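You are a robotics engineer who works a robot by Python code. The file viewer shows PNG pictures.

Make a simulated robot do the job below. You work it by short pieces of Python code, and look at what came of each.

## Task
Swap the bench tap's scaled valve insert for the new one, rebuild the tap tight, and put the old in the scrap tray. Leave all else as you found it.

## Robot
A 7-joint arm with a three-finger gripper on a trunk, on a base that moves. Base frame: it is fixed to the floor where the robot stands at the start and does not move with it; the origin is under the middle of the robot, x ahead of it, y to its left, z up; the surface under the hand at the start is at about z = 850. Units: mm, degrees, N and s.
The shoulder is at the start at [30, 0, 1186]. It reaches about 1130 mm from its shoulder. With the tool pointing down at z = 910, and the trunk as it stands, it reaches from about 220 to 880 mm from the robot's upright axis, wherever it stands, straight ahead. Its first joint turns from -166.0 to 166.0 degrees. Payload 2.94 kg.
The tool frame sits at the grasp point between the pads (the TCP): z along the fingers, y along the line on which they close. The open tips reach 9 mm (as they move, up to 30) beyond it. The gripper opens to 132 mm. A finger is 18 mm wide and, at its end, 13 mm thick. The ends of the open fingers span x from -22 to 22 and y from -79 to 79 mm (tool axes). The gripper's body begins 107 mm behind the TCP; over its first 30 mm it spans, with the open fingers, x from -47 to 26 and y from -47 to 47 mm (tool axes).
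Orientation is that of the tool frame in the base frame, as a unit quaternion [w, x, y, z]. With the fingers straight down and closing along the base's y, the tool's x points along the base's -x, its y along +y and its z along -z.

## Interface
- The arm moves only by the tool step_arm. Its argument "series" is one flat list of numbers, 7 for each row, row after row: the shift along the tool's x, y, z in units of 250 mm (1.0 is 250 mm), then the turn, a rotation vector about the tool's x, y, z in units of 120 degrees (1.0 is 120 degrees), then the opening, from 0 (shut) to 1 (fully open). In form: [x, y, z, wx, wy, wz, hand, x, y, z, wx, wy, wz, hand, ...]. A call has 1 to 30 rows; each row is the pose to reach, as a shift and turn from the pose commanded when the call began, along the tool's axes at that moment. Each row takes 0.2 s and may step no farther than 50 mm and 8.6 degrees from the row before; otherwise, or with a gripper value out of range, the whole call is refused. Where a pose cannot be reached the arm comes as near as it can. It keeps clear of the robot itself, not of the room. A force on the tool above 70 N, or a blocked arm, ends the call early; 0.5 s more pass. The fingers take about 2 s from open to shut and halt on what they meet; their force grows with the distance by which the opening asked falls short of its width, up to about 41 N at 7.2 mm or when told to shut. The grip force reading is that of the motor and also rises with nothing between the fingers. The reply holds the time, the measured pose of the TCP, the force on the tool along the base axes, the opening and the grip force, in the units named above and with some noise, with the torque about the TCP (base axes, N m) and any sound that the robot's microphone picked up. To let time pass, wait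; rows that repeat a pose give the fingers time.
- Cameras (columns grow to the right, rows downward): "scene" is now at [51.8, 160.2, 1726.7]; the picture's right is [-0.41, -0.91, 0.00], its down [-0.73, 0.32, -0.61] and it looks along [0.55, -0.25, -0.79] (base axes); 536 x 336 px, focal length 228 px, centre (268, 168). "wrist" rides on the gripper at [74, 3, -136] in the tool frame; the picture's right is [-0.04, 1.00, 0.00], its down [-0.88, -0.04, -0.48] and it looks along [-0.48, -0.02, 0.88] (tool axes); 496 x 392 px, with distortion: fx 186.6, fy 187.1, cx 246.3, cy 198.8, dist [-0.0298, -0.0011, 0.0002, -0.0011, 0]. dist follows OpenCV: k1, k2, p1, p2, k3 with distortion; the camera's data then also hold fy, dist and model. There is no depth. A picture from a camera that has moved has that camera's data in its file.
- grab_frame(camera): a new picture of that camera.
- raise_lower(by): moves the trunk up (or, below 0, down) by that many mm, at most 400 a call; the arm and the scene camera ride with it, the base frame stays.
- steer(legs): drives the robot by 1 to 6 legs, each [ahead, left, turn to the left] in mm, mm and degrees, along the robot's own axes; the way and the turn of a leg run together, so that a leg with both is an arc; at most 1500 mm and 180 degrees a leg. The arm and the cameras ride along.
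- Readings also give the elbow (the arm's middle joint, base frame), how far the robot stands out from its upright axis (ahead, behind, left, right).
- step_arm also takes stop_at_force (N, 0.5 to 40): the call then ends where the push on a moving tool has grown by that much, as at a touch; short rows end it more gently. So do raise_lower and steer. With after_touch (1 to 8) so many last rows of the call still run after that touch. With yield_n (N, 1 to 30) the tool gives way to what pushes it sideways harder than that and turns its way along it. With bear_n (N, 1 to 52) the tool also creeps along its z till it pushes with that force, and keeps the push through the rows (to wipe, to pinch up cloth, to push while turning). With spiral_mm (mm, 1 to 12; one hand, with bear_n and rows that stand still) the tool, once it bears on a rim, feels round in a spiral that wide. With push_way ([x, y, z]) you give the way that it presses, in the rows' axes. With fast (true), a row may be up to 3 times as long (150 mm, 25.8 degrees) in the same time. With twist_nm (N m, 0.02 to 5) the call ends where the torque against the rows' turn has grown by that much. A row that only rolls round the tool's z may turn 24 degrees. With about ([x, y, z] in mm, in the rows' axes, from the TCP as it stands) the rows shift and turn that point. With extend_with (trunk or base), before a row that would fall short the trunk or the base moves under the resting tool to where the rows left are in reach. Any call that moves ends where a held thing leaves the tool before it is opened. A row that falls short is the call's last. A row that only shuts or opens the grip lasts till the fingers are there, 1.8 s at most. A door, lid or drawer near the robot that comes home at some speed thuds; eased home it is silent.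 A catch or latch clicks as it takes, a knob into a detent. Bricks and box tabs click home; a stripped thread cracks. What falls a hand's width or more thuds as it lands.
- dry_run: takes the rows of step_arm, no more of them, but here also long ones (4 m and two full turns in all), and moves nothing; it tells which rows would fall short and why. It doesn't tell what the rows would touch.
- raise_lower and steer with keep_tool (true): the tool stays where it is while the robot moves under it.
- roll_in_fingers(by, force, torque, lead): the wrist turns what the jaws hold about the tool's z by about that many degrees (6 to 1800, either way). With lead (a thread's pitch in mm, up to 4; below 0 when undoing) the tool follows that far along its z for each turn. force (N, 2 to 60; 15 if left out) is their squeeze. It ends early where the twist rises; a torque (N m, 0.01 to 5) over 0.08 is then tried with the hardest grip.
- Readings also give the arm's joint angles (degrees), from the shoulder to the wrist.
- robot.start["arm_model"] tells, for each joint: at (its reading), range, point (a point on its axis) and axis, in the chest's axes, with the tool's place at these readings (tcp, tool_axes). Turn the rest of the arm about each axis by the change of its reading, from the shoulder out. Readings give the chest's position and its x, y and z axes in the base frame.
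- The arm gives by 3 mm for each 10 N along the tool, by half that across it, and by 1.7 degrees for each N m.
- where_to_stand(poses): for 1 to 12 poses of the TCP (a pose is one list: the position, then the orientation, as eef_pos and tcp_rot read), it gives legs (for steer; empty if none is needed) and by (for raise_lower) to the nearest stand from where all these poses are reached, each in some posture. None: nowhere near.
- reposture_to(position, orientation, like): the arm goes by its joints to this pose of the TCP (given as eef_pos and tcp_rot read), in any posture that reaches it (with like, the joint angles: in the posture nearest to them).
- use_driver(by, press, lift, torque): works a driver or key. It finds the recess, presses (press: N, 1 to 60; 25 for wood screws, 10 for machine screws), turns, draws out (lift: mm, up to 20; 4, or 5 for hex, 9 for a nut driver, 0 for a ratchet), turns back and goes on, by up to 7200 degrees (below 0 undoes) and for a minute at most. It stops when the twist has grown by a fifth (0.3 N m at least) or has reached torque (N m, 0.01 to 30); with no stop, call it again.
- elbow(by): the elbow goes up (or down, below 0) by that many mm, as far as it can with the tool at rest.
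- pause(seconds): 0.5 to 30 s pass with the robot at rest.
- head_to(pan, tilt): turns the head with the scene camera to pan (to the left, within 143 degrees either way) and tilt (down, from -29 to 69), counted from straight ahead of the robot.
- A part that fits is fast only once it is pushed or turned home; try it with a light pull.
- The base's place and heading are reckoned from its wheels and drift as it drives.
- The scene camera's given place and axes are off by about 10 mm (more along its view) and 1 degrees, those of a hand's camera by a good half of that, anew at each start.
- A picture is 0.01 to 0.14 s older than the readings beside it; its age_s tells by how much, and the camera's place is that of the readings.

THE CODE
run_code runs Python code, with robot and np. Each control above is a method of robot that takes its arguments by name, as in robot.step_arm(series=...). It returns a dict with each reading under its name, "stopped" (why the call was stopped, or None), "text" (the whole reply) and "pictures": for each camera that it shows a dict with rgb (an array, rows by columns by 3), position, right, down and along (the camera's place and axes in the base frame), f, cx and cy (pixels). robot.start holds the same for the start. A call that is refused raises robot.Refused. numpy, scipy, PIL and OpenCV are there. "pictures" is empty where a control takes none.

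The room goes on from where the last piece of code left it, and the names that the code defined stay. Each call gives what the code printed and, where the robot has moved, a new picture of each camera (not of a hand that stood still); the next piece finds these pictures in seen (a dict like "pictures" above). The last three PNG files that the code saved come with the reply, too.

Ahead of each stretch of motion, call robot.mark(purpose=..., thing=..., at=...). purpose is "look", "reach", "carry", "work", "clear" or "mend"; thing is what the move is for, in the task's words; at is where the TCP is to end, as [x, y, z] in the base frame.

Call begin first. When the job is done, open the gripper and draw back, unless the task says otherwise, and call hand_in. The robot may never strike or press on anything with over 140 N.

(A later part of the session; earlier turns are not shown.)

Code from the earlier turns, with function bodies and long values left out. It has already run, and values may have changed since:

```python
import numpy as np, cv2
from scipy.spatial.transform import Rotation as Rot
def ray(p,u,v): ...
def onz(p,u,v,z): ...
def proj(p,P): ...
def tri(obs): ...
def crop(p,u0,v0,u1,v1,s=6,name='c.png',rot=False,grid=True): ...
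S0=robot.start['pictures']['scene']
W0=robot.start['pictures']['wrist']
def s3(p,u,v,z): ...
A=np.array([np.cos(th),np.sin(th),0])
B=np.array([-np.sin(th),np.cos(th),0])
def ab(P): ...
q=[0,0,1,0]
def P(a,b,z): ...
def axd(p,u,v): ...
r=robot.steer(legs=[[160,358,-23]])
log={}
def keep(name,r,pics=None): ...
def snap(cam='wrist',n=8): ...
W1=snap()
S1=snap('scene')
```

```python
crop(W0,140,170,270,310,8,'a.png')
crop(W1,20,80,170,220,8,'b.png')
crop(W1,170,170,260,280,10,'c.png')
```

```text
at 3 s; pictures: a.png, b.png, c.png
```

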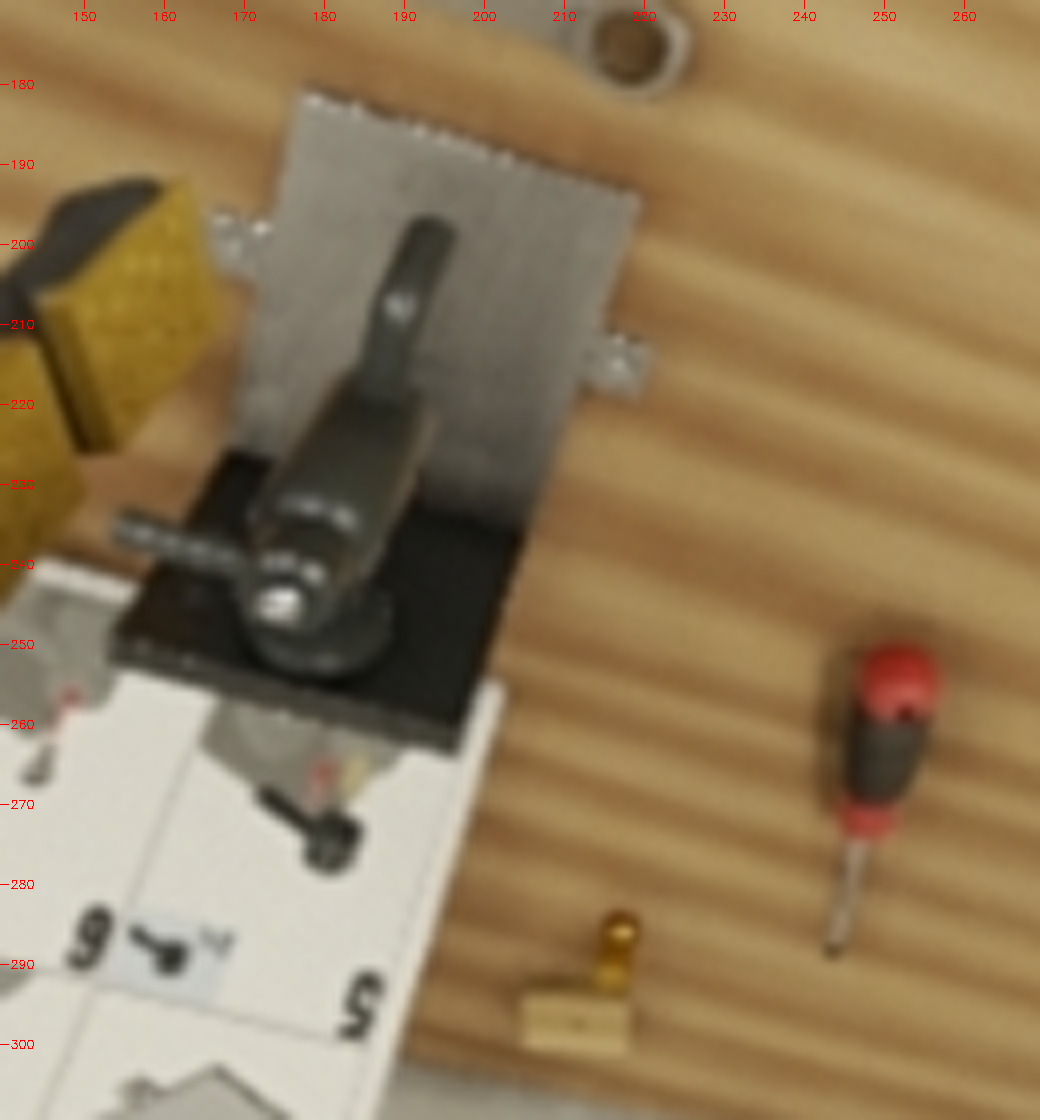

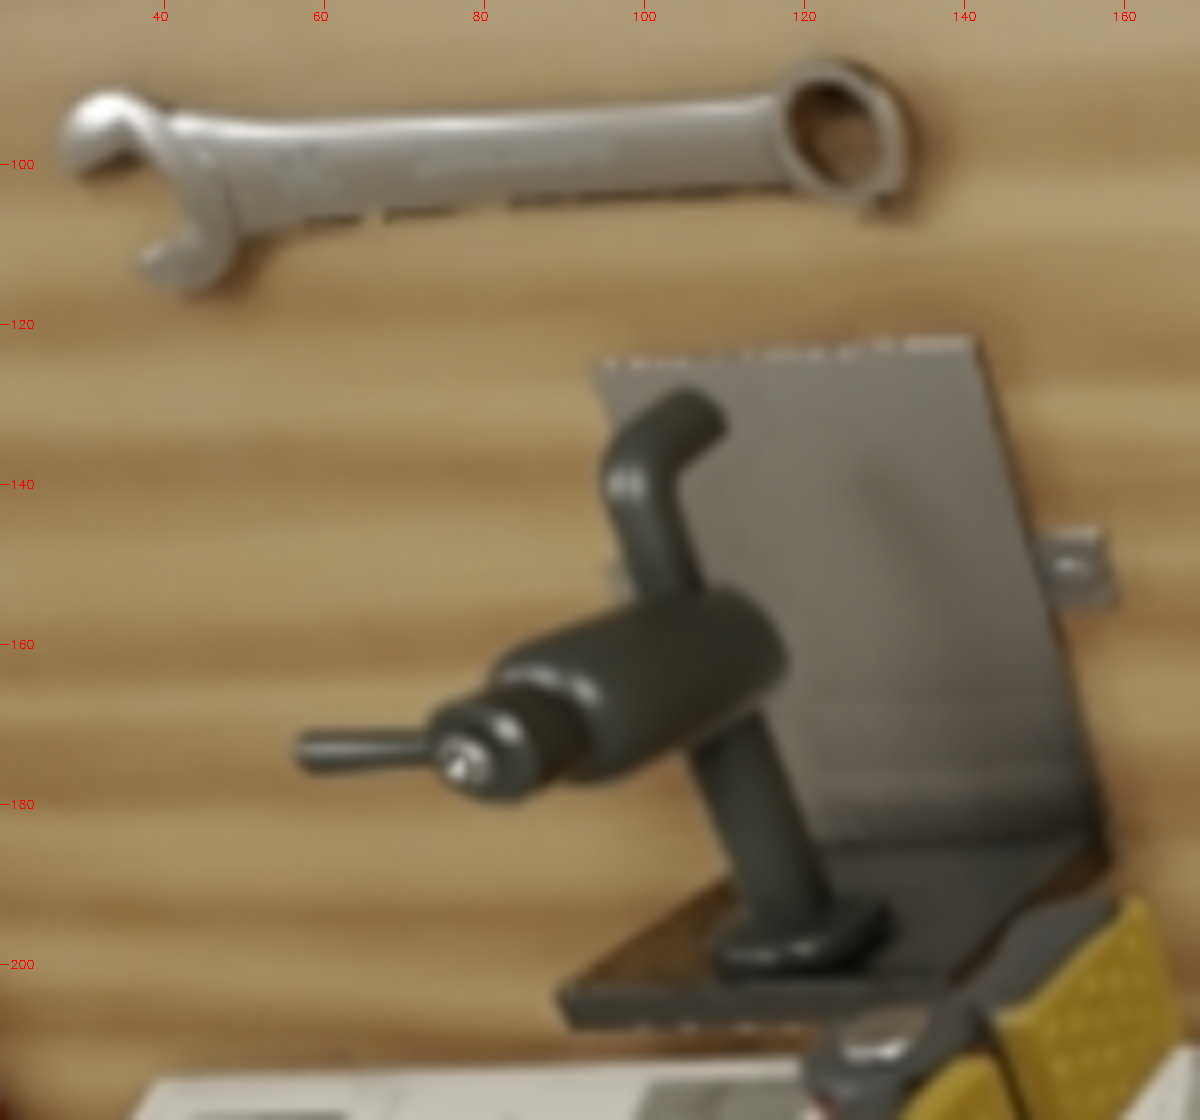

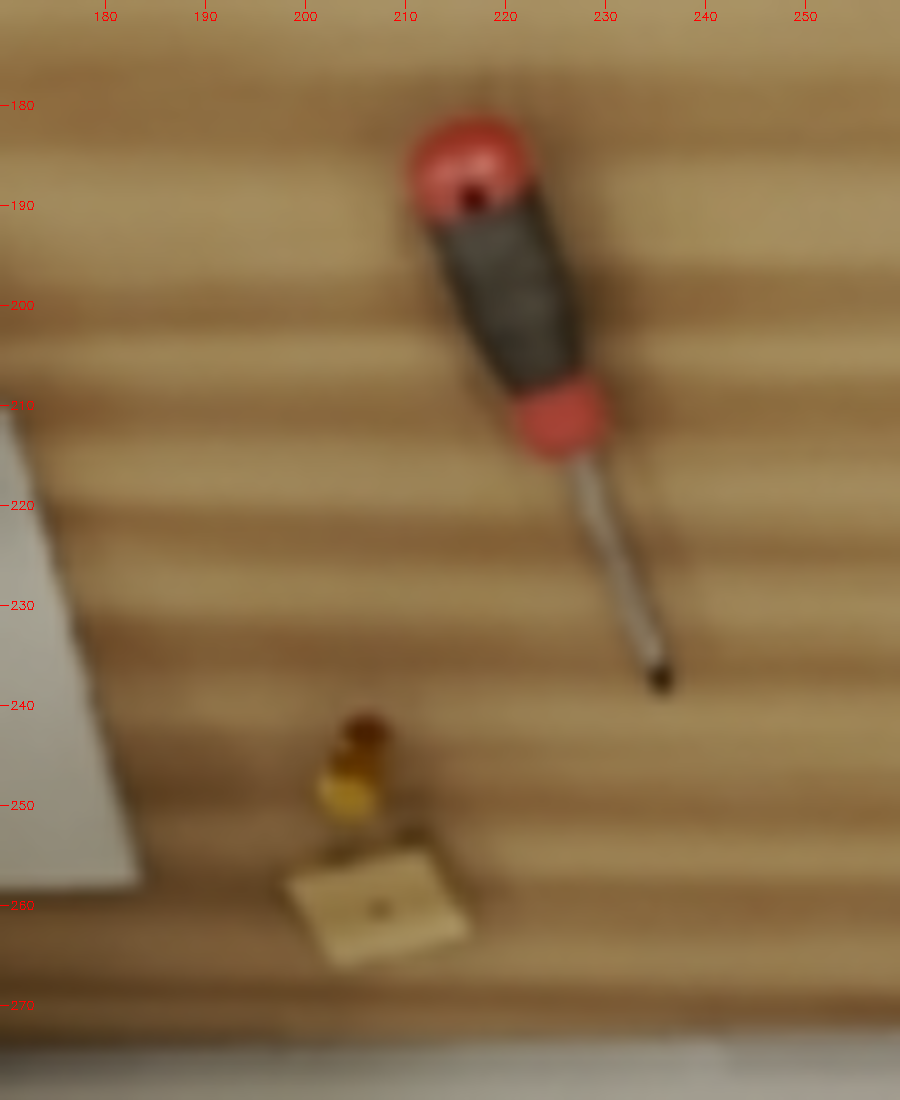

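```python
def cp(x,y,u0,v0,s): return (u0+(x+.5)/s-.5, v0+(y+.5)/s-.5)
a0=lambda x,y:cp(x,y,140,170,8); b1=lambda x,y:cp(x,y,20,80,8); c1=lambda x,y:cp(x,y,170,170,10)
M01=dict(screw=(a0(281,603),b1(463,764)),ring=(a0(630,46),b1(836,135)),pl1=(a0(640,197),b1(975,338)),pl2=(a0(303,92),b1(593,366)),
 lug=(a0(619,364),b1(1074,565)),levend=(a0(113,523),b1(296,751)),up2=(a0(110,660),b1(572,1028)),spout=(a0(432,232),b1(697,412)),
 dhole=(a0(906,714),c1(474,198)),dtip=(a0(832,955),c1(662,690)),dneck=(a0(860,838),c1(580,452)),bhole=(a0(577,1023),c1(380,909)),
 b1=(a0(522,1047),c1(336,966)),b2=(a0(629,1057),c1(470,935)),b3=(a0(630,995),c1(427,850)),b4=(a0(525,990),c1(285,882)),
 newtop=(a0(612,978),c1(349,799)),newbot=(a0(622,922),c1(367,730)))
for n,(u,v) in M01.items():
    X,e=tri([(W0,*u),(W1,*v)]); print(n,X,ab(X),e)
crop(S1,170,140,330,260,7,'a.png')
```

```text
screw [ 635.8   79.2 1005.7] [ 554.3  321.4 1005.7] [1.3 1.3]
ring [536.1 166.6 857.1] [428.4 362.9 857.1] [0.6 0.6]
pl1 [594.4 163.3 849.7] [483.3 382.6 849.7] [1.6 1.6]
pl2 [550.1  53.  849.5] [485.7 263.7 849.5] [1.1 1.1]
lug [661.6 148.8 851.3] [550.9 395.5 851.3] [2.4 2.4]
levend [615.1  33.4 995.3] [553.2 271.1 995.3] [1.1 1.1]
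up2 [705.9 -12.9 952.2] [654.8 264.  952.2] [1. 1.]
spout [582.  103.1 893.2] [495.5 322.3 893.2] [1.9 1.9]
dhole [812.5 251.  881.2] [649.9 548.6 881.2] [3.3 3.3]
dtip [1001.3  211.4  851.3] [839.1 585.8 851.3] [3.4 3.4]
dneck [905.6 230.5 861.3] [743.6 566.1 861.3] [5.7 5.7]
bhole [1046.7   81.6  853.1] [931.6 484.1 853.1] [2.6 2.6]
b1 [1066.8   51.1  851.3] [962.  463.9 851.3] [3.2 3.2]
b2 [1066.8  106.3  857.9] [940.4 514.7 857.9] [3.3 3.3]
b3 [1030.8  109.1  850.2] [906.2 503.2 850.2] [1.8 1.8]
b4 [1022.2   58.6  852.3] [918.  453.3 852.3] [1.7 1.7]
newtop [985.  109.8 872. ] [863.8 485.9 872. ] [3.1 3.1]
newbot [982.3 111.4 843.8] [860.7 486.4 843.8] [3.7 3.7]
at 3 s; pictures: a.png
```

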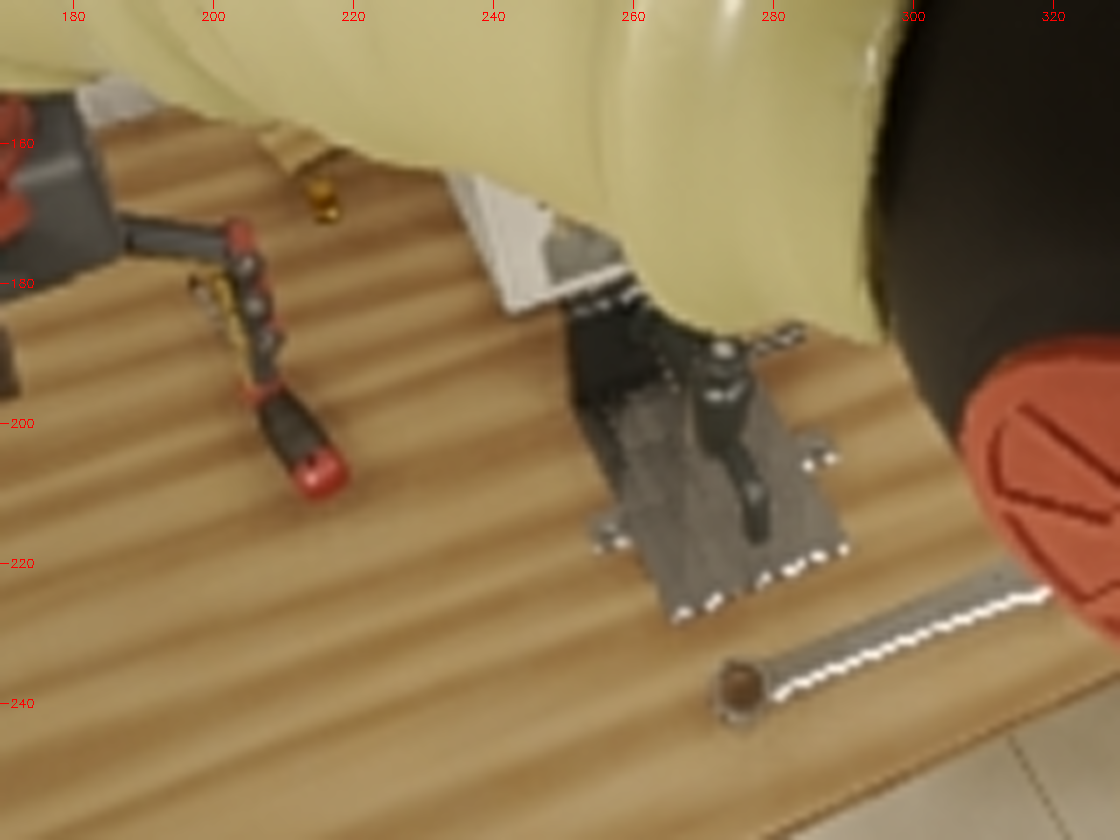

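```python
def Rq(q): return Rot.from_quat([q[1],q[2],q[3],q[0]]).as_matrix()
def qR(R):
    x,y,z,w=Rot.from_matrix(R).as_quat(); return [w,x,y,z]
st=robot.start
R0=Rq(st['tcp_rot']);p0=np.array(st['eef_pos'])
np.set_printoptions(precision=4)
Rc=R0.T@np.stack([W0['right'],W0['down'],W0['along']],1); tc=R0.T@(W0['position']-p0); print(Rc,tc)
R1=Rq(log['p1']['q']);print(R1.T@np.stack([W1['right'],W1['down'],W1['along']],1), R1.T@(W1['position']-log['p1']['pos']))
np.set_printoptions(precision=1)
CT=dict(position=tc,right=Rc[:,0],down=Rc[:,1],along=Rc[:,2],f=W0['f'],fy=W0['fy'],cx=W0['cx'],cy=W0['cy'],dist=W0['dist'])
crop(W1,40,180,180,360,6,'a.png'); crop(W1,300,160,450,360,6,'b.png')
import inspect
print([m for m in dir(robot) if not m.startswith('_')])
```

```text
[[-0.0433 -0.8789 -0.4751]
 [ 0.9991 -0.0393 -0.0183]
 [-0.0026 -0.4755  0.8797]] [  73.7731    3.4269 -136.4599]
[[-0.0428 -0.8786 -0.4758]
 [ 0.9991 -0.0375 -0.0207]
 [ 0.0003 -0.4762  0.8793]] [  76.189     4.4006 -135.7434]
['Refused', 'start']
at 3 s; pictures: a.png, b.png
```

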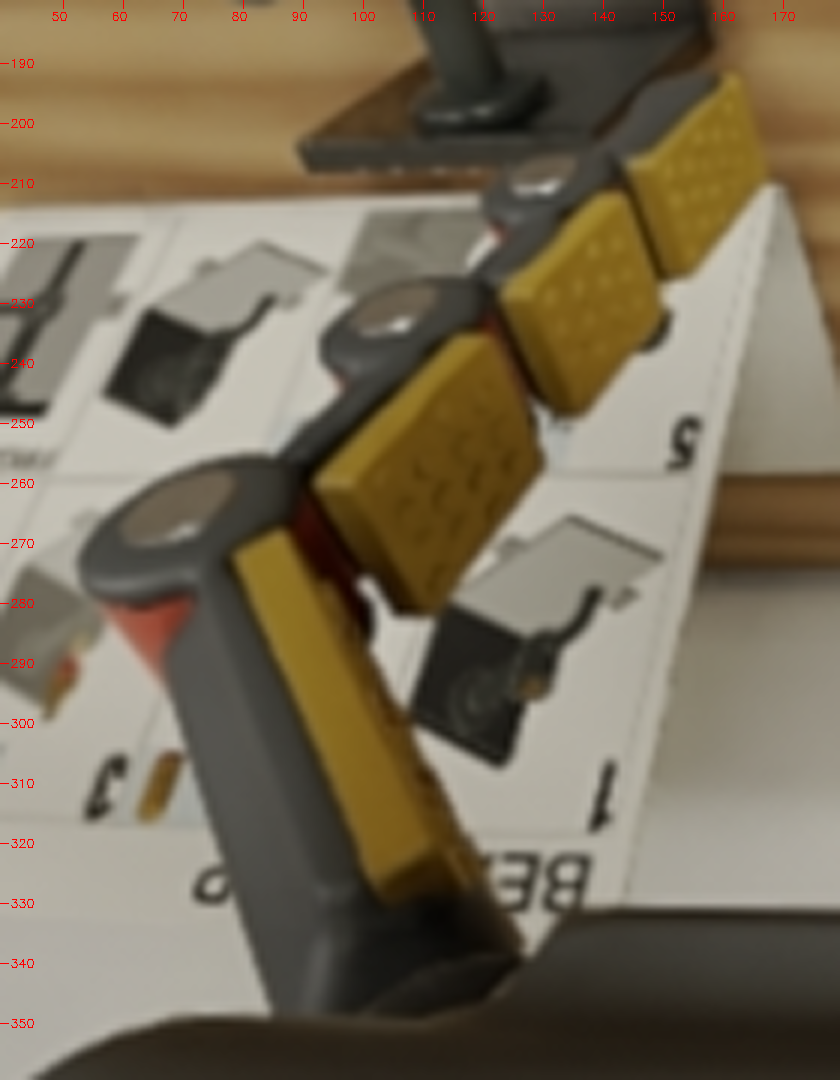

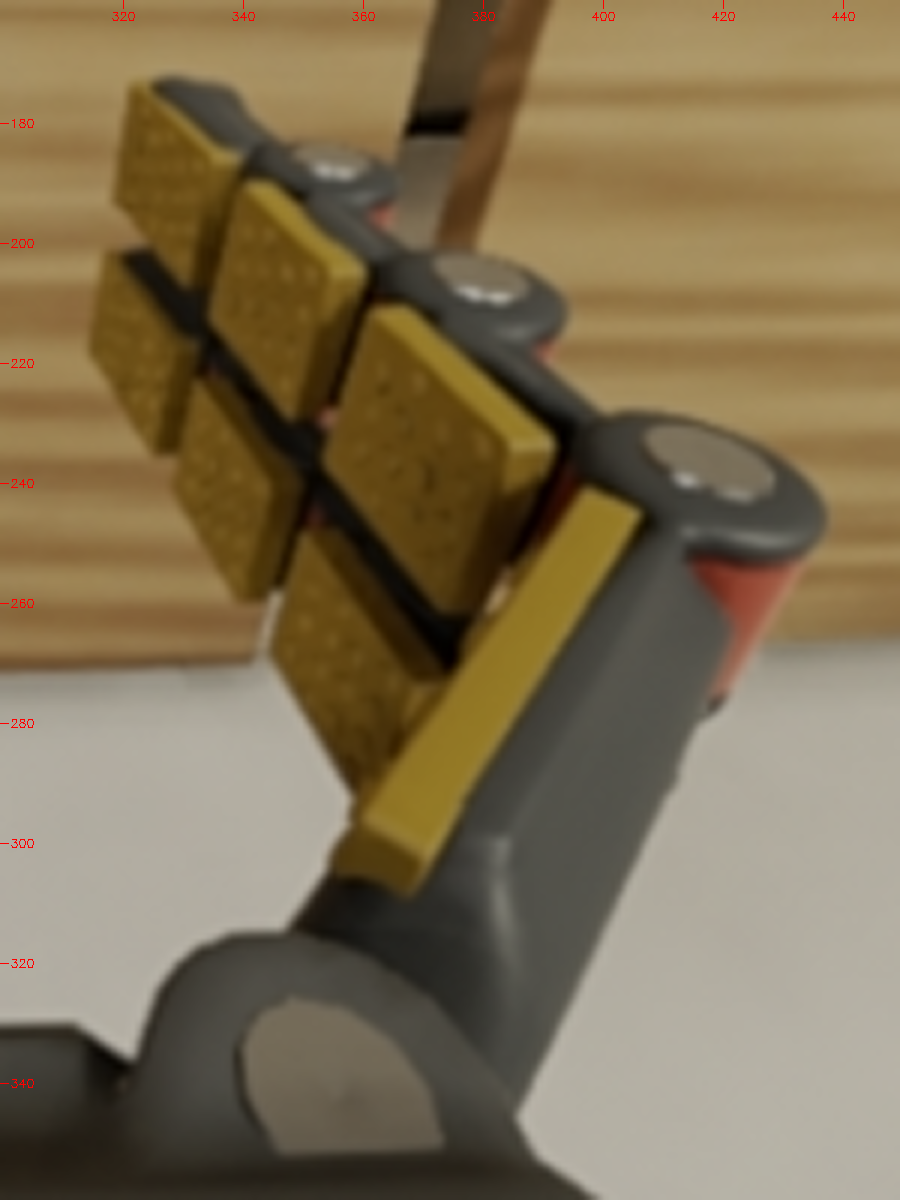

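```python
def onpl(p,u,v,ax,val):
    o,d=ray(p,u,v); return o+d*(val-o[ax])/d[ax]
fa=lambda x,y:cp(x,y,40,180,6); fb=lambda x,y:cp(x,y,300,160,6)
for n,uv in dict(tipP=(738,74),tipM=(768,180),d_P=(648,162),d_M=(692,272),mP=(622,194),mM=(664,305),m2P=(528,292),m2M=(585,412),pP=(484,336),pM=(545,460),p2P=(352,484),p2M=(436,612)).items(): print('single',n,onpl(CT,*fa(*uv),1,-66))
for n,uv in dict(tipP=(130,84),tipM=(113,200),tip2P=(103,254),tip2M=(88,350),dP=(212,160),dM=(188,288),d2M=(157,452),pP=(372,310),pM=(323,462),p2P=(502,452),p2M=(444,614),q2=(268,650)).items(): print('pair',n,onpl(CT,*fb(*uv),1,66))
for uv in [(538,174),(396,310),(176,506)]: print('pin',onpl(CT,*fa(*uv),0,10.5))
for uv in [(334,160),(482,276),(708,462),(340,1090)]: print('pin',onpl(CT,*fb(*uv),0,23.5))
# arm model
AM=st['arm_model']
def fk(j,full=False):
    T=np.eye(4);pts=[]
    for i in range(7):
        a=np.array(AM['axis'][i]);a=a/np.linalg.norm(a);p=np.array(AM['point'][i])
        pts.append(T[:3,:3]@p+T[:3,3])
        Rr=Rot.from_rotvec(a*np.radians(j[i]-AM['at'][i])).as_matrix()
        Ti=np.eye(4);Ti[:3,:3]=Rr;Ti[:3,3]=p-Rr@p;T=T@Ti
    pos=T[:3,:3]@np.array(AM['tcp'])+T[:3,3];R=T[:3,:3]@np.array(AM['tool_axes']).T
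    return (pos,R,np.array(pts)) if full else (pos,R)
def Rz(deg): return Rot.from_euler('z',deg,degrees=True).as_matrix()
def Rx(deg): return Rot.from_euler('x',deg,degrees=True).as_matrix()
def Ry(deg): return Rot.from_euler('y',deg,degrees=True).as_matrix()
RD=np.diag([-1.,1,-1])
def Rdown(yaw,pitch=0): # pitch>0 tips the fingers forward (away from the camera side)
    return Rz(yaw)@Ry(-pitch)@RD
print(Rdown(0,90))
cur=robot.pause(seconds=0.5) if False else None
```

```text
single tipP [ 10.9 -66.   -3. ]
single tipM [ -5.6 -66.   -3. ]
single d_P [ 12.3 -66.  -28.2]
single d_M [ -3.9 -66.  -27. ]
single mP [ 12.1 -66.  -34.5]
single mM [ -3.2 -66.  -34.2]
single m2P [ 12.7 -66.  -52.6]
single m2M [ -2.9 -66.  -52. ]
single pP [ 13.1 -66.  -59.5]
single pM [ -2.2 -66.  -59.2]
single p2P [ 13.1 -66.  -76.8]
single p2M [ -2.2 -66.  -76.2]
pair tipP [14.  66.  14.4]
pair tipM [-4.4 66.  14.2]
pair tip2P [-14.1  66.   14.8]
pair tip2M [-32.1  66.   14.7]
pair dP [ 14.8  66.  -13.4]
pair dM [ -3.1  66.  -13.7]
pair d2M [-29.4  66.  -14.4]
pair pP [ 15.7  66.  -49. ]
pair pM [ -2.9  66.  -48.4]
pair p2P [ 14.9  66.  -68.6]
pair p2M [ -2.3  66.  -69.2]
pair q2 [-29.9  66.  -48.7]
pin [ 10.5 -80.3 -26.8]
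pin [ 10.5 -80.4 -51.9]
pin [ 10.5 -82.1 -76.3]
pin [ 23.5  69.  -32.7]
pin [ 23.5  69.6 -56.2]
pin [ 23.5  69.7 -80.5]
pin [  23.5   27.  -115.2]
[[-0.  0.  1.]
 [ 0.  1.  0.]
 [-1.  0. -0.]]
at 3 s; pictures: none, as the robot has not moved
```

```python
from scipy.optimize import least_squares
def camT(x):
    Rr=Rc@Rot.from_rotvec(np.radians(x[3:6])).as_matrix()
    d=dict(CT); d.update(position=tc+x[:3],right=Rr[:,0],down=Rr[:,1],along=Rr[:,2]); return d
# (side, xcenter multiplier, edge sign, z index, pixel)
FO=[(-1,0,1,0,fa(738,74)),(-1,0,-1,0,fa(768,180)),(-1,0,1,1,fa(648,162)),(-1,0,-1,1,fa(692,272)),(-1,0,1,2,fa(622,194)),(-1,0,-1,2,fa(664,305)),(-1,0,1,3,fa(528,292)),(-1,0,-1,3,fa(585,412)),(-1,0,1,4,fa(484,336)),(-1,0,-1,4,fa(545,460)),(-1,0,1,5,fa(352,484)),(-1,0,-1,5,fa(436,612)),
(1,1,1,0,fb(130,84)),(1,1,-1,0,fb(113,200)),(1,-1,1,0,fb(103,254)),(1,-1,-1,0,fb(88,350)),(1,1,1,1,fb(212,160)),(1,1,-1,1,fb(188,288)),(1,-1,-1,1,fb(157,452)),(1,1,1,4,fb(372,310)),(1,1,-1,4,fb(323,462)),(1,1,1,5,fb(502,452)),(1,1,-1,5,fb(444,614)),(1,-1,-1,4,fb(268,650)),(1,1,1,2,fb(248,182)),(1,1,1,3,fb(334,272)),(1,1,-1,3,fb(294,418)),(1,-1,-1,3,fb(238,600))]
def fres(x,y):
    c=camT(x); w,cc=y[0],y[1]; z=y[2:8]
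    Pp=np.array([[m*cc+e*w/2,s*66,z[k]] for s,m,e,k,uv in FO])
    return (proj(c,Pp)-np.array([f[4] for f in FO])).ravel()
def res(v): return np.r_[fres(v[:6],v[6:])/0.6,v[:3]/5,v[3:6]/0.6,(v[8]-8.5)/1,(v[7]-13)/0.3]
s=least_squares(res,np.r_[np.zeros(6),17,13,9,-20,-27,-46,-53,-72]);np.set_printoptions(precision=2)
print(s.x,np.sqrt(np.diag(np.linalg.inv(s.jac.T@s.jac))),fres(s.x[:6],s.x[6:]).std())
XC=s.x[:6];YF=s.x[6:];C=camT(XC)
for uv in [(538,174),(396,310),(176,506)]: print('pin',onpl(C,*fa(*uv),0,10))
for uv in [(334,160),(482,276),(708,462),(340,1090)]: print('pin',onpl(C,*fb(*uv),0,23))
def toolpose(p):
    Rw=np.stack([p['right'],p['down'],p['along']],1); U,_,Vt=np.linalg.svd(Rw@Rc.T); R=U@Vt
    return np.array(p['position'])-R@tc,R
def fix(p,x=None):
    c=camT(XC if x is None else x); pos,R=toolpose(p); d=dict(p)
    d.update(position=pos+R@c['position'],right=R@c['right'],down=R@c['down'],along=R@c['along']); return d
for n,(u,v) in M01.items():
    X,e=tri([(fix(W0),*u),(fix(W1),*v)]); print(n,X,ab(X),e)
```

```text
[ -0.69   4.34   3.51   0.9   -0.12  -1.01  16.4   12.62   8.36 -16.87 -23.99 -42.92 -49.91 -68.64] [0.36 0.6  1.12 0.2  0.22 0.08 0.18 0.13 0.98 1.09 1.11 1.07 1.07 1.07] 0.5915232819603228
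pin [ 10.   -76.55 -22.46]
pin [ 10.   -75.93 -48.23]
pin [ 10.   -76.83 -73.04]
pin [ 23.    76.4  -22.33]
pin [ 23.    76.71 -47.76]
pin [ 23.    76.49 -73.56]
pin [  23.     32.14 -110.42]
screw [ 635.97   82.1  1000.14] [ 553.33  324.07 1000.14] [1.5 1.5]
ring [531.49 167.3  852.48] [423.87 361.67 852.48] [1.5 1.5]
pl1 [590.01 164.62 843.56] [478.78 382.06 843.56] [0.6 0.6]
pl2 [547.36  53.55 845.32] [482.92 263.17 845.32] [1.2 1.2]
lug [658.02 150.9  843.64] [546.75 396.01 843.64] [0.1 0.1]
levend [615.74  35.7  990.3 ] [552.84 273.45 990.3 ] [1.7 1.7]
up2 [706.82  -9.68 945.71] [654.42 267.27 945.71] [1.4 1.4]
spout [579.34 104.48 888.13] [492.46 322.54 888.13] [0.5 0.5]
dhole [809.69 255.8  868.95] [645.38 551.84 868.95] [0.9 0.9]
dtip [999.98 218.6  836.1 ] [835.07 591.94 836.1 ] [1.1 1.1]
dneck [903.59 236.46 847.5 ] [739.37 570.72 847.5 ] [3.3 3.3]
bhole [1046.13   89.35  839.43] [928.06 491.   839.43] [0.5 0.5]
b1 [1066.51   59.13  837.71] [958.62 471.15 837.71] [1.3 1.3]
b2 [1066.15  114.45  843.68] [936.68 521.93 843.68] [1.2 1.2]
b3 [1030.01  116.55  836.37] [902.59 509.74 836.37] [0.3 0.3]
b4 [1021.81   65.91  839.24] [914.82 459.92 839.24] [0.3 0.3]
newtop [984.24 116.77 859.15] [860.37 492.06 859.15] [0.9 0.9]
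newbot [981.23 118.07 830.58] [857.09 492.08 830.58] [1.5 1.5]
at 3 s; pictures: none, as the robot has not moved
```

```python
from scipy.spatial.transform import Slerp
from scipy.ndimage import uniform_filter1d
def tipz(o): return 9+np.sqrt(57.9**2-(o/2-21.5)**2)-37.1
STATE={}
def upd(r):
    if 'eef_pos' in r: STATE.update(pos=np.array(r['eef_pos'],float),R=Rq(r['tcp_rot']),open=r['opening'],r=r)
    return r
upd(r); STATE['pos'],STATE['R']=toolpose(W1); STATE['cmd_open']=132.
def row(pos,R,o,p0=None,R0=None):
    p0=STATE['pos'] if p0 is None else p0; R0=STATE['R'] if R0 is None else R0
    return list(R0.T@(np.array(pos)-p0)/250)+list(np.degrees(Rot.from_matrix(R0.T@R).as_rotvec())/120)+[float(np.clip(o/132,0,1))]
def plan(wps,v=42,w=7.5,blend=0.8,ease=True,wroll=20):
    # wps: (pos,R,opening); v mm per row, w deg per row
    ps=[STATE['pos']];Rs=[STATE['R']];os_=[STATE['cmd_open']];T=[0.]
    for wp in wps:
        p=ps[-1] if wp[0] is None else np.array(wp[0],float); R=Rs[-1] if wp[1] is None else wp[1]; o=os_[-1] if len(wp)<3 or wp[2] is None else wp[2]
        vv=wp[3] if len(wp)>3 else v
        ang=np.degrees(Rot.from_matrix(Rs[-1].T@R).magnitude())
        T.append(T[-1]+max(np.linalg.norm(p-ps[-1])/vv,ang/w,0.05)); ps.append(p);Rs.append(R);os_.append(o)
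    T=np.array(T);ps=np.array(ps);k=20
    pad=blend if ease else 0
    t=np.arange(-pad*k-k*blend*2,np.ceil((T[-1]+pad+blend*2)*k)+1)/k; tt=np.clip(t,0,T[-1])
    Pp=np.stack([np.interp(tt,T,ps[:,i]) for i in range(3)],1);O=np.interp(tt,T,os_)
    Q=Slerp(T,Rot.from_matrix(Rs))(tt).as_quat()
    for i in range(1,len(Q)):
        if Q[i]@Q[i-1]<0: Q[i]*=-1
    n=int(2*blend*k)|1
    if blend>0: Pp=uniform_filter1d(Pp,n,axis=0,mode='nearest');Q=uniform_filter1d(Q,n,axis=0,mode='nearest')
    N=max(1,int(np.ceil(T[-1]+2*pad)));out=[]
    for s_ in np.linspace(-pad,T[-1]+pad,N+1)[1:]:
        i=np.argmin(abs(t-s_)); out.append((Pp[i],Rot.from_quat(Q[i]).as_matrix(),O[i]))
    out[-1]=(ps[-1],Rs[-1],os_[-1]); return out
def short(r):
    keys=('time_s','eef_pos','force','torque','opening','finger_force','joint angles')
    lines=[l for l in r['text'].split('\n') if not l.startswith(('tcp_rot','elbow','trunk travel','robot x','stands out','chest','head pan'))]
    print(' | '.join(lines))
def run(rows,hold=0,quiet=False,**kw):
    rows=list(rows)+[rows[-1]]*hold
    nch=int(np.ceil(len(rows)/30)); sz=int(np.ceil(len(rows)/nch))
    p0,R0=STATE['pos'],STATE['R']
    for c in range(nch):
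        ch=rows[c*sz:(c+1)*sz]
        r=robot.step_arm(series=[float(x) for a in ch for x in row(*a,p0=p0,R0=R0)],**kw); upd(r); STATE['cmd_open']=ch[-1][2]
        p0,R0=ch[-1][0],ch[-1][1]
        if r['stopped']: break
    if not quiet: short(r)
    return r
def go(wps,v=42,w=7.5,blend=0.8,hold=0,ease=True,quiet=False,**kw): return run(plan(wps,v,w,blend,ease),hold,quiet,**kw)
def dry(wps):
    rr=[row(w[0],w[1],w[2] if len(w)>2 and w[2] is not None else STATE['cmd_open']) for w in wps]
    t=robot.dry_run(series=[float(x) for a in rr for x in a])['text']; print(t)
def PB(a,b,z): return a*A+b*B+np.array([0,0,z])
pk=np.array([850,247,900.])
for bb in (760,820):
    dry([(pk,Rdown(-12)),(PB(600,650,980),Rdown(-23)),(PB(335,bb,900),Rdown(-23)),(PB(300,bb,960),Rdown(-23,30)),(PB(240,bb,900),Rdown(-23,90)),(PB(290,bb,862),Rdown(-23,90)),(PB(290,bb,960),Rdown(-23,90)),(PB(400,650,1150),Rdown(-23,45)),(PB(554,324,1200),Rdown(-23,0))])
```

```text
would fall short: row 5, 6, 7, 8 (row 5: the arm would meet the robot's body; short by 82.0 mm and 58.0 degrees; another posture of the arm reaches the last pose; with extend_with the robot looks for a place from which the rows are in reach)
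would fall short: row 5, 6, 7, 8 (row 5: the arm would meet the robot's body; short by 84.0 mm and 59.0 degrees; another posture of the arm reaches the last pose; with extend_with the robot looks for a place from which the rows are in reach)
at 3 s; pictures: scene, wrist
```

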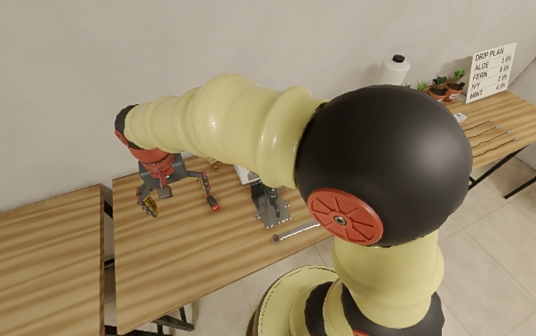

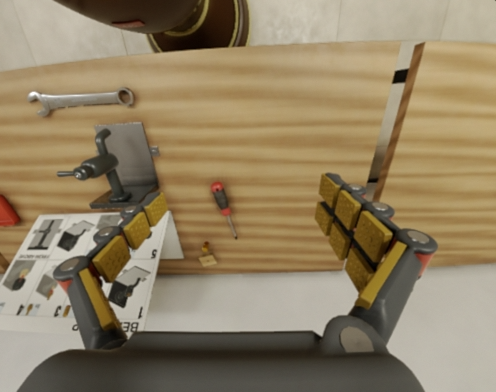

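```python
def edge_test(bb,yaw,pit=90):
    d=Rz(yaw)@np.array([1.,0,0]); e=PB(335,bb,0)
    z=lambda h:np.array([0,0,h])
    print(bb,yaw,pit,end=': ')
    dry([(pk,Rdown(-12)),(PB(600,500,1080),Rdown(-23)),(PB(450,bb,1080),Rdown(yaw)),(e+z(900),Rdown(yaw)),(e-40*d+z(960),Rdown(yaw,30)),(e-100*d+z(900),Rdown(yaw,pit)),(e-45*d+z(862),Rdown(yaw,pit)),(e-45*d+z(960),Rdown(yaw,pit)),(PB(400,(bb+324)/2,1150),Rdown(-23,45)),(PB(554,324,1200),Rdown(-23,0))])
for bb,yaw in [(0,-23),(-60,-23),(-120,-23),(0,7),(60,7),(-100,-43),(850,-23),(700,-53),(760,-53),(650,-68),(750,-68)]:
    edge_test(bb,yaw)
```

```text
0 -23 90: every row is in reach
-60 -23 90: every row is in reach
-120 -23 90: every row is in reach
0 7 90: every row is in reach
60 7 90: would fall short: row 10 (row 10: the arm would meet the robot's body; short by 197.0 mm and 42.0 degrees; another posture of the arm reaches the last pose; with extend_with the robot looks for a place from which the rows are in reach)
-100 -43 90: every row is in reach
850 -23 90: would fall short: row 5, 6, 7, 8, 9 (row 5: the arm would meet the robot's body; short by 3.0 mm and 1.0 degrees; another posture of the arm reaches the last pose; with extend_with the robot looks for a place from which the rows are in reach)
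700 -53 90: would fall short: row 6, 7, 8, 9 (row 6: the arm would meet the robot's body; short by 78.0 mm and 55.0 degrees; another posture of the arm reaches the last pose; with extend_with the robot looks for a place from which the rows are in reach)
760 -53 90: would fall short: row 6, 7, 8, 9 (row 6: the arm would meet the robot's body; short by 80.0 mm and 57.0 degrees; another posture of the arm reaches the last pose; with extend_with the robot looks for a place from which the rows are in reach)
650 -68 90: would fall short: row 6, 7, 8, 9 (row 6: the arm would meet the robot's body; short by 63.0 mm and 46.0 degrees; another posture of the arm reaches the last pose; with extend_with the robot looks for a place from which the rows are in reach)
750 -68 90: would fall short: row 6, 7, 8, 9 (row 6: the arm would meet the robot's body; short by 68.0 mm and 49.0 degrees; another posture of the arm reaches the last pose; with extend_with the robot looks for a place from which the rows are in reach)
at 3 s; pictures: scene, wrist
```

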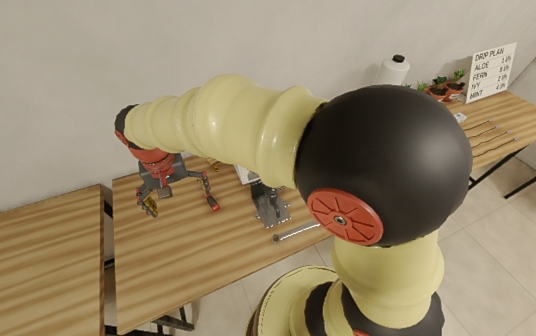

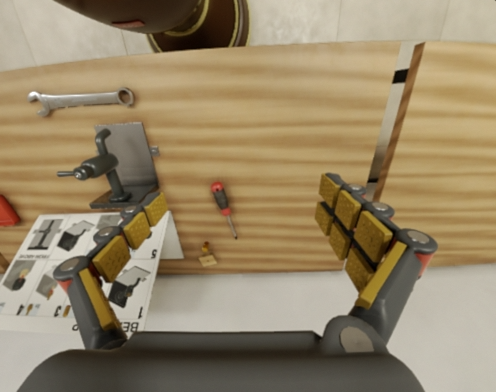

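```python
robot.mark(purpose='reach',thing='screwdriver',at=[838,249,875])
r=go([([825,258,1010],Rdown(-12),70),([834,250,950],Rdown(-12),62)],hold=1)
W2=snap(); print(toolpose(W2)[0])
crop(W2,100,80,400,340,4,'a.png')
```

```text
time_s: 5.7 | eef_pos: [833.5, 248.5, 953.5] | force: [0.6, -0.3, 0.4] | torque: [-0.02, 0.02, -0.03] | opening: 62.3 | finger_force: 0.2 | joint angles: [-16.6, 21.2, 27.4, 90.8, 0.1, 40.3, 6.5] | joints allow a turn about the tool's z of: [160.0, -170.0]
[833.8  248.92 952.32]
at 6 s; pictures: scene, wrist, a.png
```

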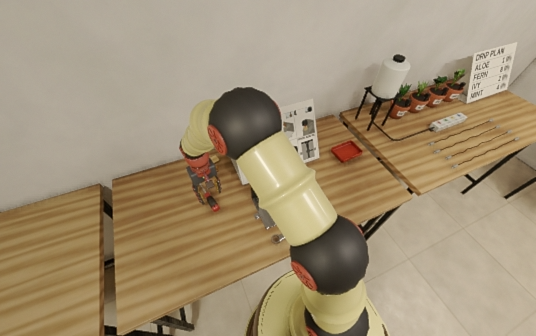

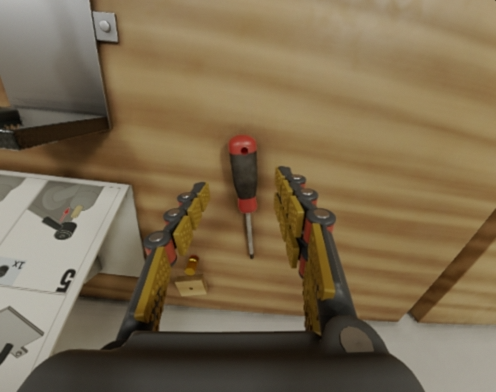

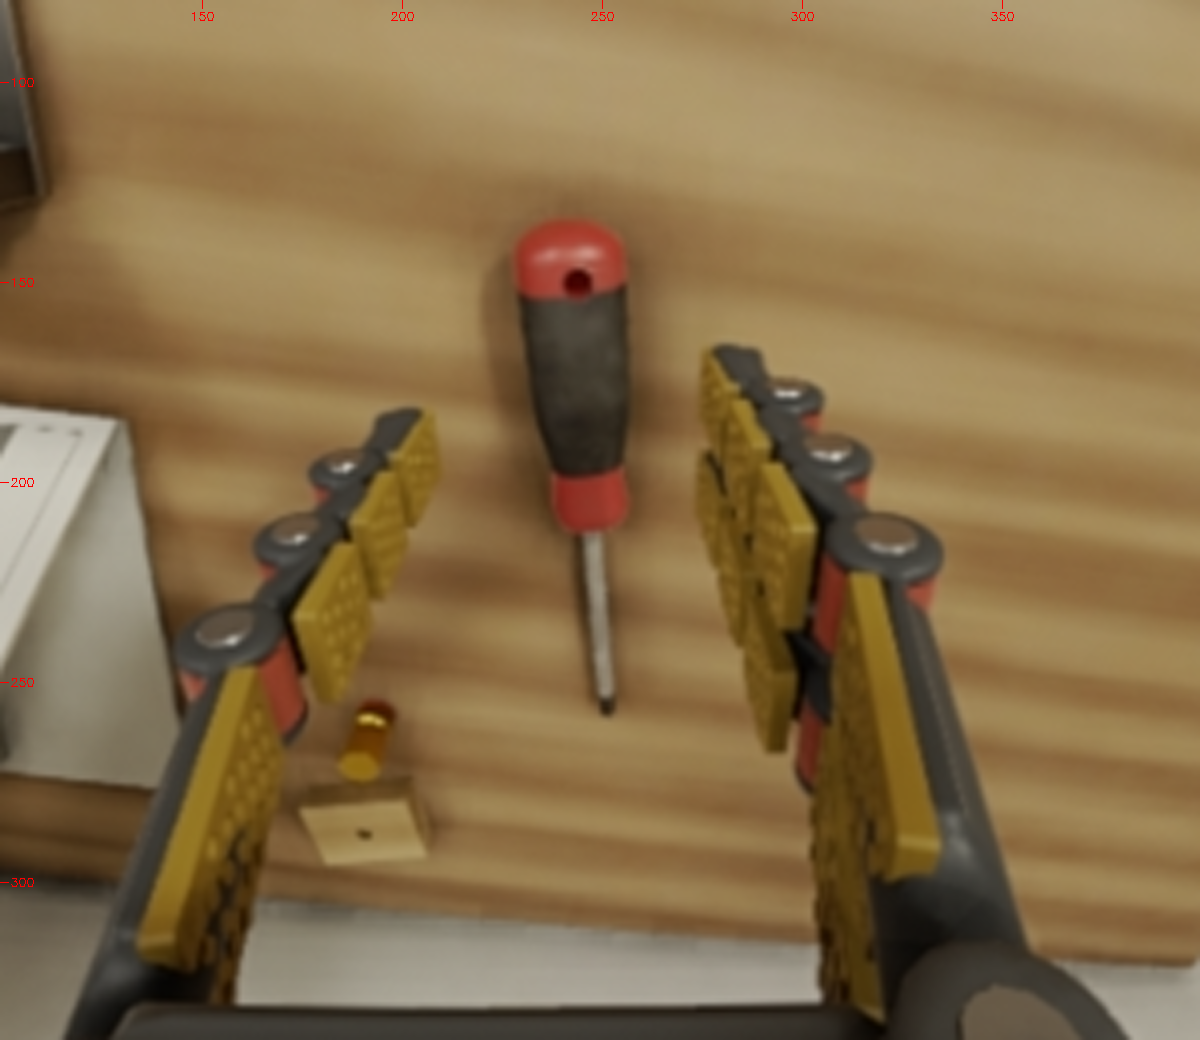

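```python
crop(W2,165,235,265,310,10,'a.png');crop(W2,0,0,150,200,6,'b.png');crop(W2,215,125,275,225,10,'c.png')
```

```text
at 6 s; pictures: a.png, b.png, c.png
```

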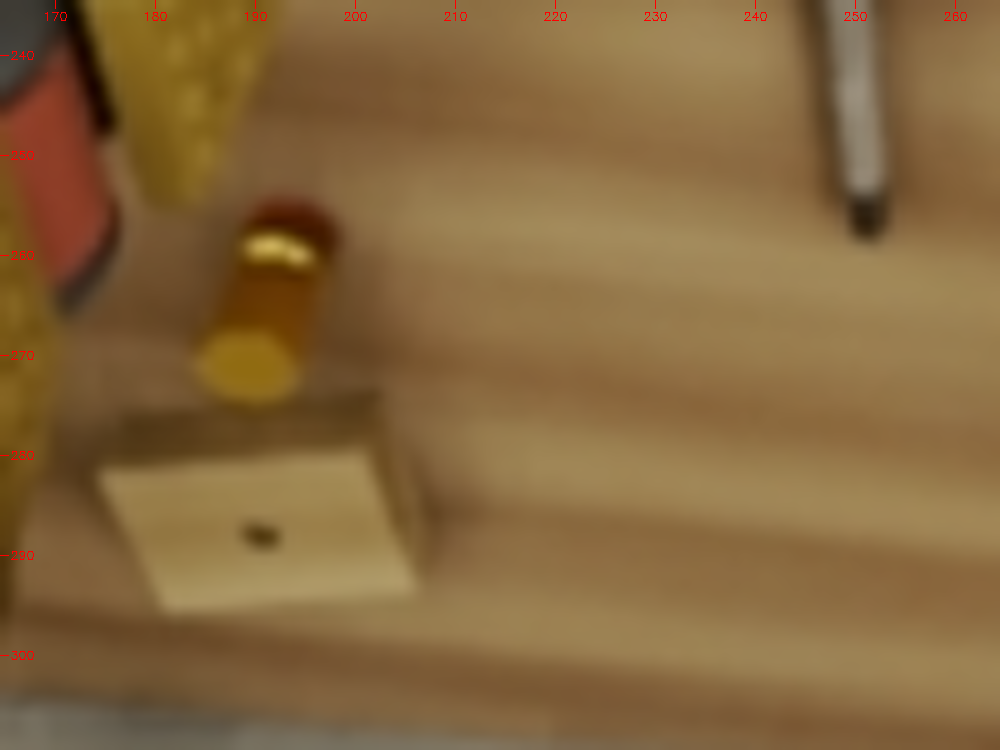

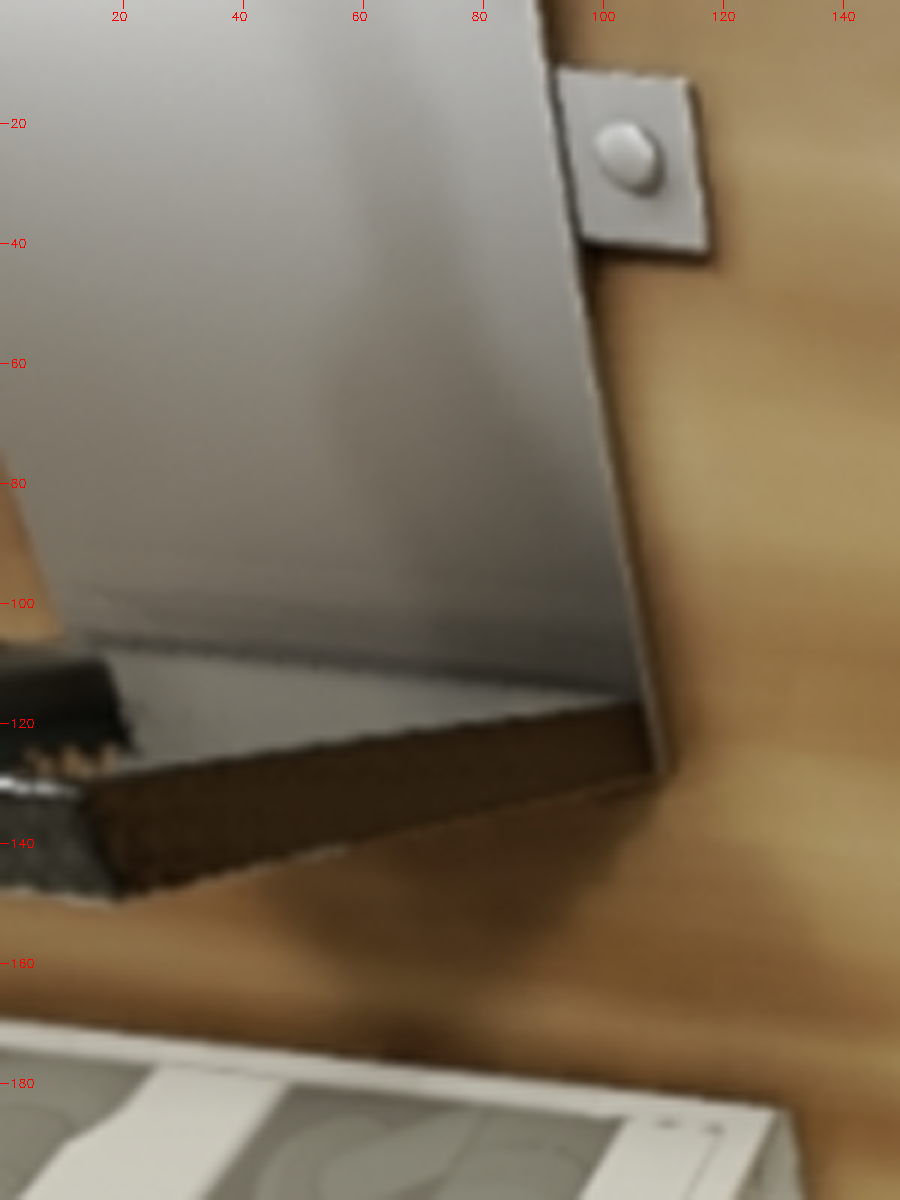

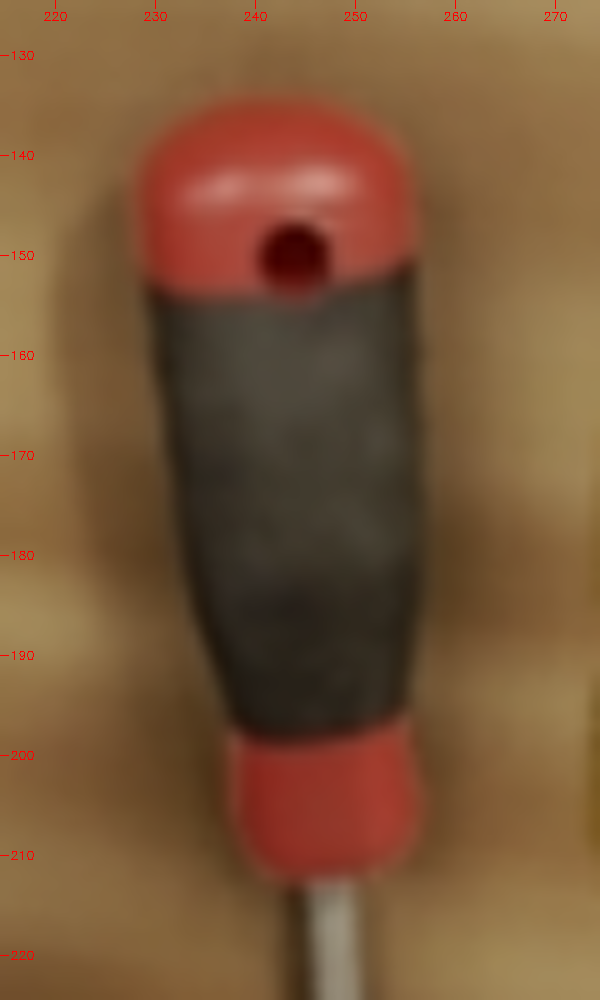

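```python
a2=lambda x,y:cp(x,y,165,235,10);b2=lambda x,y:cp(x,y,0,0,6);c2=lambda x,y:cp(x,y,215,125,10)
PIC=dict(W0=W0,W1=W1,W2=W2)
OBS={}
def ob(name,pic,uv): OBS.setdefault(name,{})[pic]=tuple(uv)
for n,(u,v) in M01.items():
    if n in('dneck','newbot'): continue
    ob(n,'W0',u);ob(n,'W1',v)
for n,uv in dict(dhole=c2(294,258),dtip=a2(866,236),bhole=a2(260,536),b1=a2(164,612),b2=a2(418,593),b3=a2(367,452),b4=a2(97,471),newtop=a2(248,367),lug=b2(626,154)).items(): ob(n,'W2',uv)
ob('pl3','W2',b2(668,772));ob('pl3','W1',b1(1110,864))
ob('lugc','W2',b2(708,250));ob('lugc','W1',b1(1116,604))
def bundle(verbose=True):
    global XC,YF,C,PT
    names=[n for n in OBS if len(OBS[n])>1]; pics=list(PIC); TP={k:toolpose(PIC[k]) for k in pics}
    X0=np.array([tri([(fix(PIC[k]),*uv) for k,uv in OBS[n].items()])[0] for n in names])
    npic=len(pics)
    def f(v):
        x=v[:6];y=v[6:14];dp=v[14:14+6*npic].reshape(-1,6);X=v[14+6*npic:].reshape(-1,3);c=camT(x);out=[res(v[:14])]
        for i,k in enumerate(pics):
            pos,R=TP[k]; R=Rot.from_rotvec(np.radians(dp[i,3:])).as_matrix()@R; pos=pos+dp[i,:3]
            idx=[j for j,n in enumerate(names) if k in OBS[n]]
            if idx: out.append(((proj(c,(X[idx]-pos)@R)-np.array([OBS[names[j]][k] for j in idx]))/0.4).ravel())
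            out.append(dp[i]/(np.array([6,6,1,.15,.15,.7]) if k=='W0' else np.array([.3,.3,.3,.06,.06,.06])))
        return np.concatenate(out)
    s=least_squares(f,np.r_[XC,YF,np.zeros(6*npic),X0.ravel()],loss='soft_l1',f_scale=1.5)
    sd=np.sqrt(np.diag(np.linalg.inv(s.jac.T@s.jac)))
    XC=s.x[:6];YF=s.x[6:14];C=camT(XC);X=s.x[14+6*npic:].reshape(-1,3);PT=dict(zip(names,X))
    print('cam',XC,sd[:6],'fing',YF,'rms',s.fun.std())
    if verbose:
        for n,x,e in zip(names,X,sd[14+6*npic:].reshape(-1,3)): print(n,x.round(1),ab(x).round(1),e.round(1),len(OBS[n]))
    return s
s=bundle();print(s.x[14:32].reshape(-1,6))
```

```text
cam [ 0.31  4.96  5.05  0.26 -0.33 -0.96] [0.27 0.39 1.2  0.14 0.14 0.08] fing [ 16.42  12.71   8.33 -16.41 -23.37 -42.21 -49.13 -67.81] rms 0.7502470784536173
screw [ 638.1   83.4 1004.9] [ 554.7  326.1 1004.9] [1.  2.2 2.5] 2
ring [536.1 165.8 855. ] [428.6 362.1 855. ] [1.2 1.9 3.7] 2
pl1 [594.2 163.8 847.7] [482.9 383.  847.7] [1.1 1.9 3.7] 2
pl2 [552.  54. 851.] [487.  265.4 851. ] [1.2 2.6 3.7] 2
lug [661.8 150.1 849.5] [550.6 396.7 849.5] [1.  1.1 2.3] 3
levend [618.1  37.7 995.7] [554.2 276.2 995.7] [1.  2.5 2.6] 2
up2 [708.1  -5.5 954.3] [653.9 271.6 954.3] [1.4 2.8 2.8] 2
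spout [583.2 104.5 892.6] [496.  324.1 892.6] [1.1 2.2 3.4] 2
dhole [810.1 256.1 877.4] [645.6 552.3 877.4] [0.9 0.6 2.8] 3
dtip [993.4 221.5 853. ] [827.9 592.  853. ] [3.8 1.2 4. ] 3
bhole [1035.7   96.5  859.9] [915.6 493.5 859.9] [4.3 2.6 3.8] 3
b1 [1055.8   67.5  857.8] [945.5 474.6 857.8] [4.5 3.  3.7] 3
b2 [1055.9  120.6  861.8] [924.8 523.6 861.8] [4.7 2.4 3.9] 3
b3 [1020.4  122.8  857.4] [891.3 511.8 857.4] [4.4 2.5 4.2] 3
b4 [1013.1   73.4  859.1] [903.8 463.4 859.1] [3.8 2.8 3.6] 3
newtop [977.9 122.1 874.9] [852.5 494.5 874.9] [3.5 2.3 3.6] 3
pl3 [750.9  98.3 842.8] [652.8 383.9 842.8] [0.9 5.5 7.6] 2
lugc [676.8 155.7 847.7] [562.2 407.7 847.7] [1.2 1.5 3. ] 2
[[ 0.28 -2.7   0.61 -0.04 -0.07  0.83]
 [ 0.07 -0.1   0.04 -0.03 -0.04 -0.02]
 [-0.07  0.11 -0.09  0.01  0.02  0.01]]
at 6 s; pictures: none, as the robot has not moved
```

```python
F2=fix(W2)
cs=[]
for l,rr in [((137,215),(414,205)),((147,300),(414,270)),((165,440),(423,420)),((188,580),(422,570)),((228,725),(410,705)),((232,810),(422,800))]:
    a,b=onz(F2,*c2(*l),862),onz(F2,*c2(*rr),862); cs.append((a+b)/2); print((a+b)/2,np.linalg.norm(a-b))
rear=onz(F2,*c2(270,96),863);tip=onz(F2,*a2(866,238),860);print(rear,tip,np.linalg.norm(tip-rear),np.degrees(np.arctan2(*(tip-rear)[[1,0]])))
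print(onz(F2,*c2(333,880),865), np.degrees(np.arctan2(*(cs[-1]-cs[0])[[1,0]])))
```

```text
[807.72 253.9  862.  ] 32.53529463876523
[816.4  252.23 862.  ] 32.14753472928274
[834.24 249.37 862.  ] 32.09039423504293
[853.36 246.   862.  ] 30.150844249917345
[873.38 242.89 862.  ] 24.53413078565892
[887.07 240.65 862.  ] 26.11607464350741
[795.01 256.62 863.  ] [987.47 222.67 860.  ] 195.44623030410725 -10.002660550364476
[897.18 239.08 865.  ] -9.48154351458521
at 6 s; pictures: none, as the robot has not moved
```

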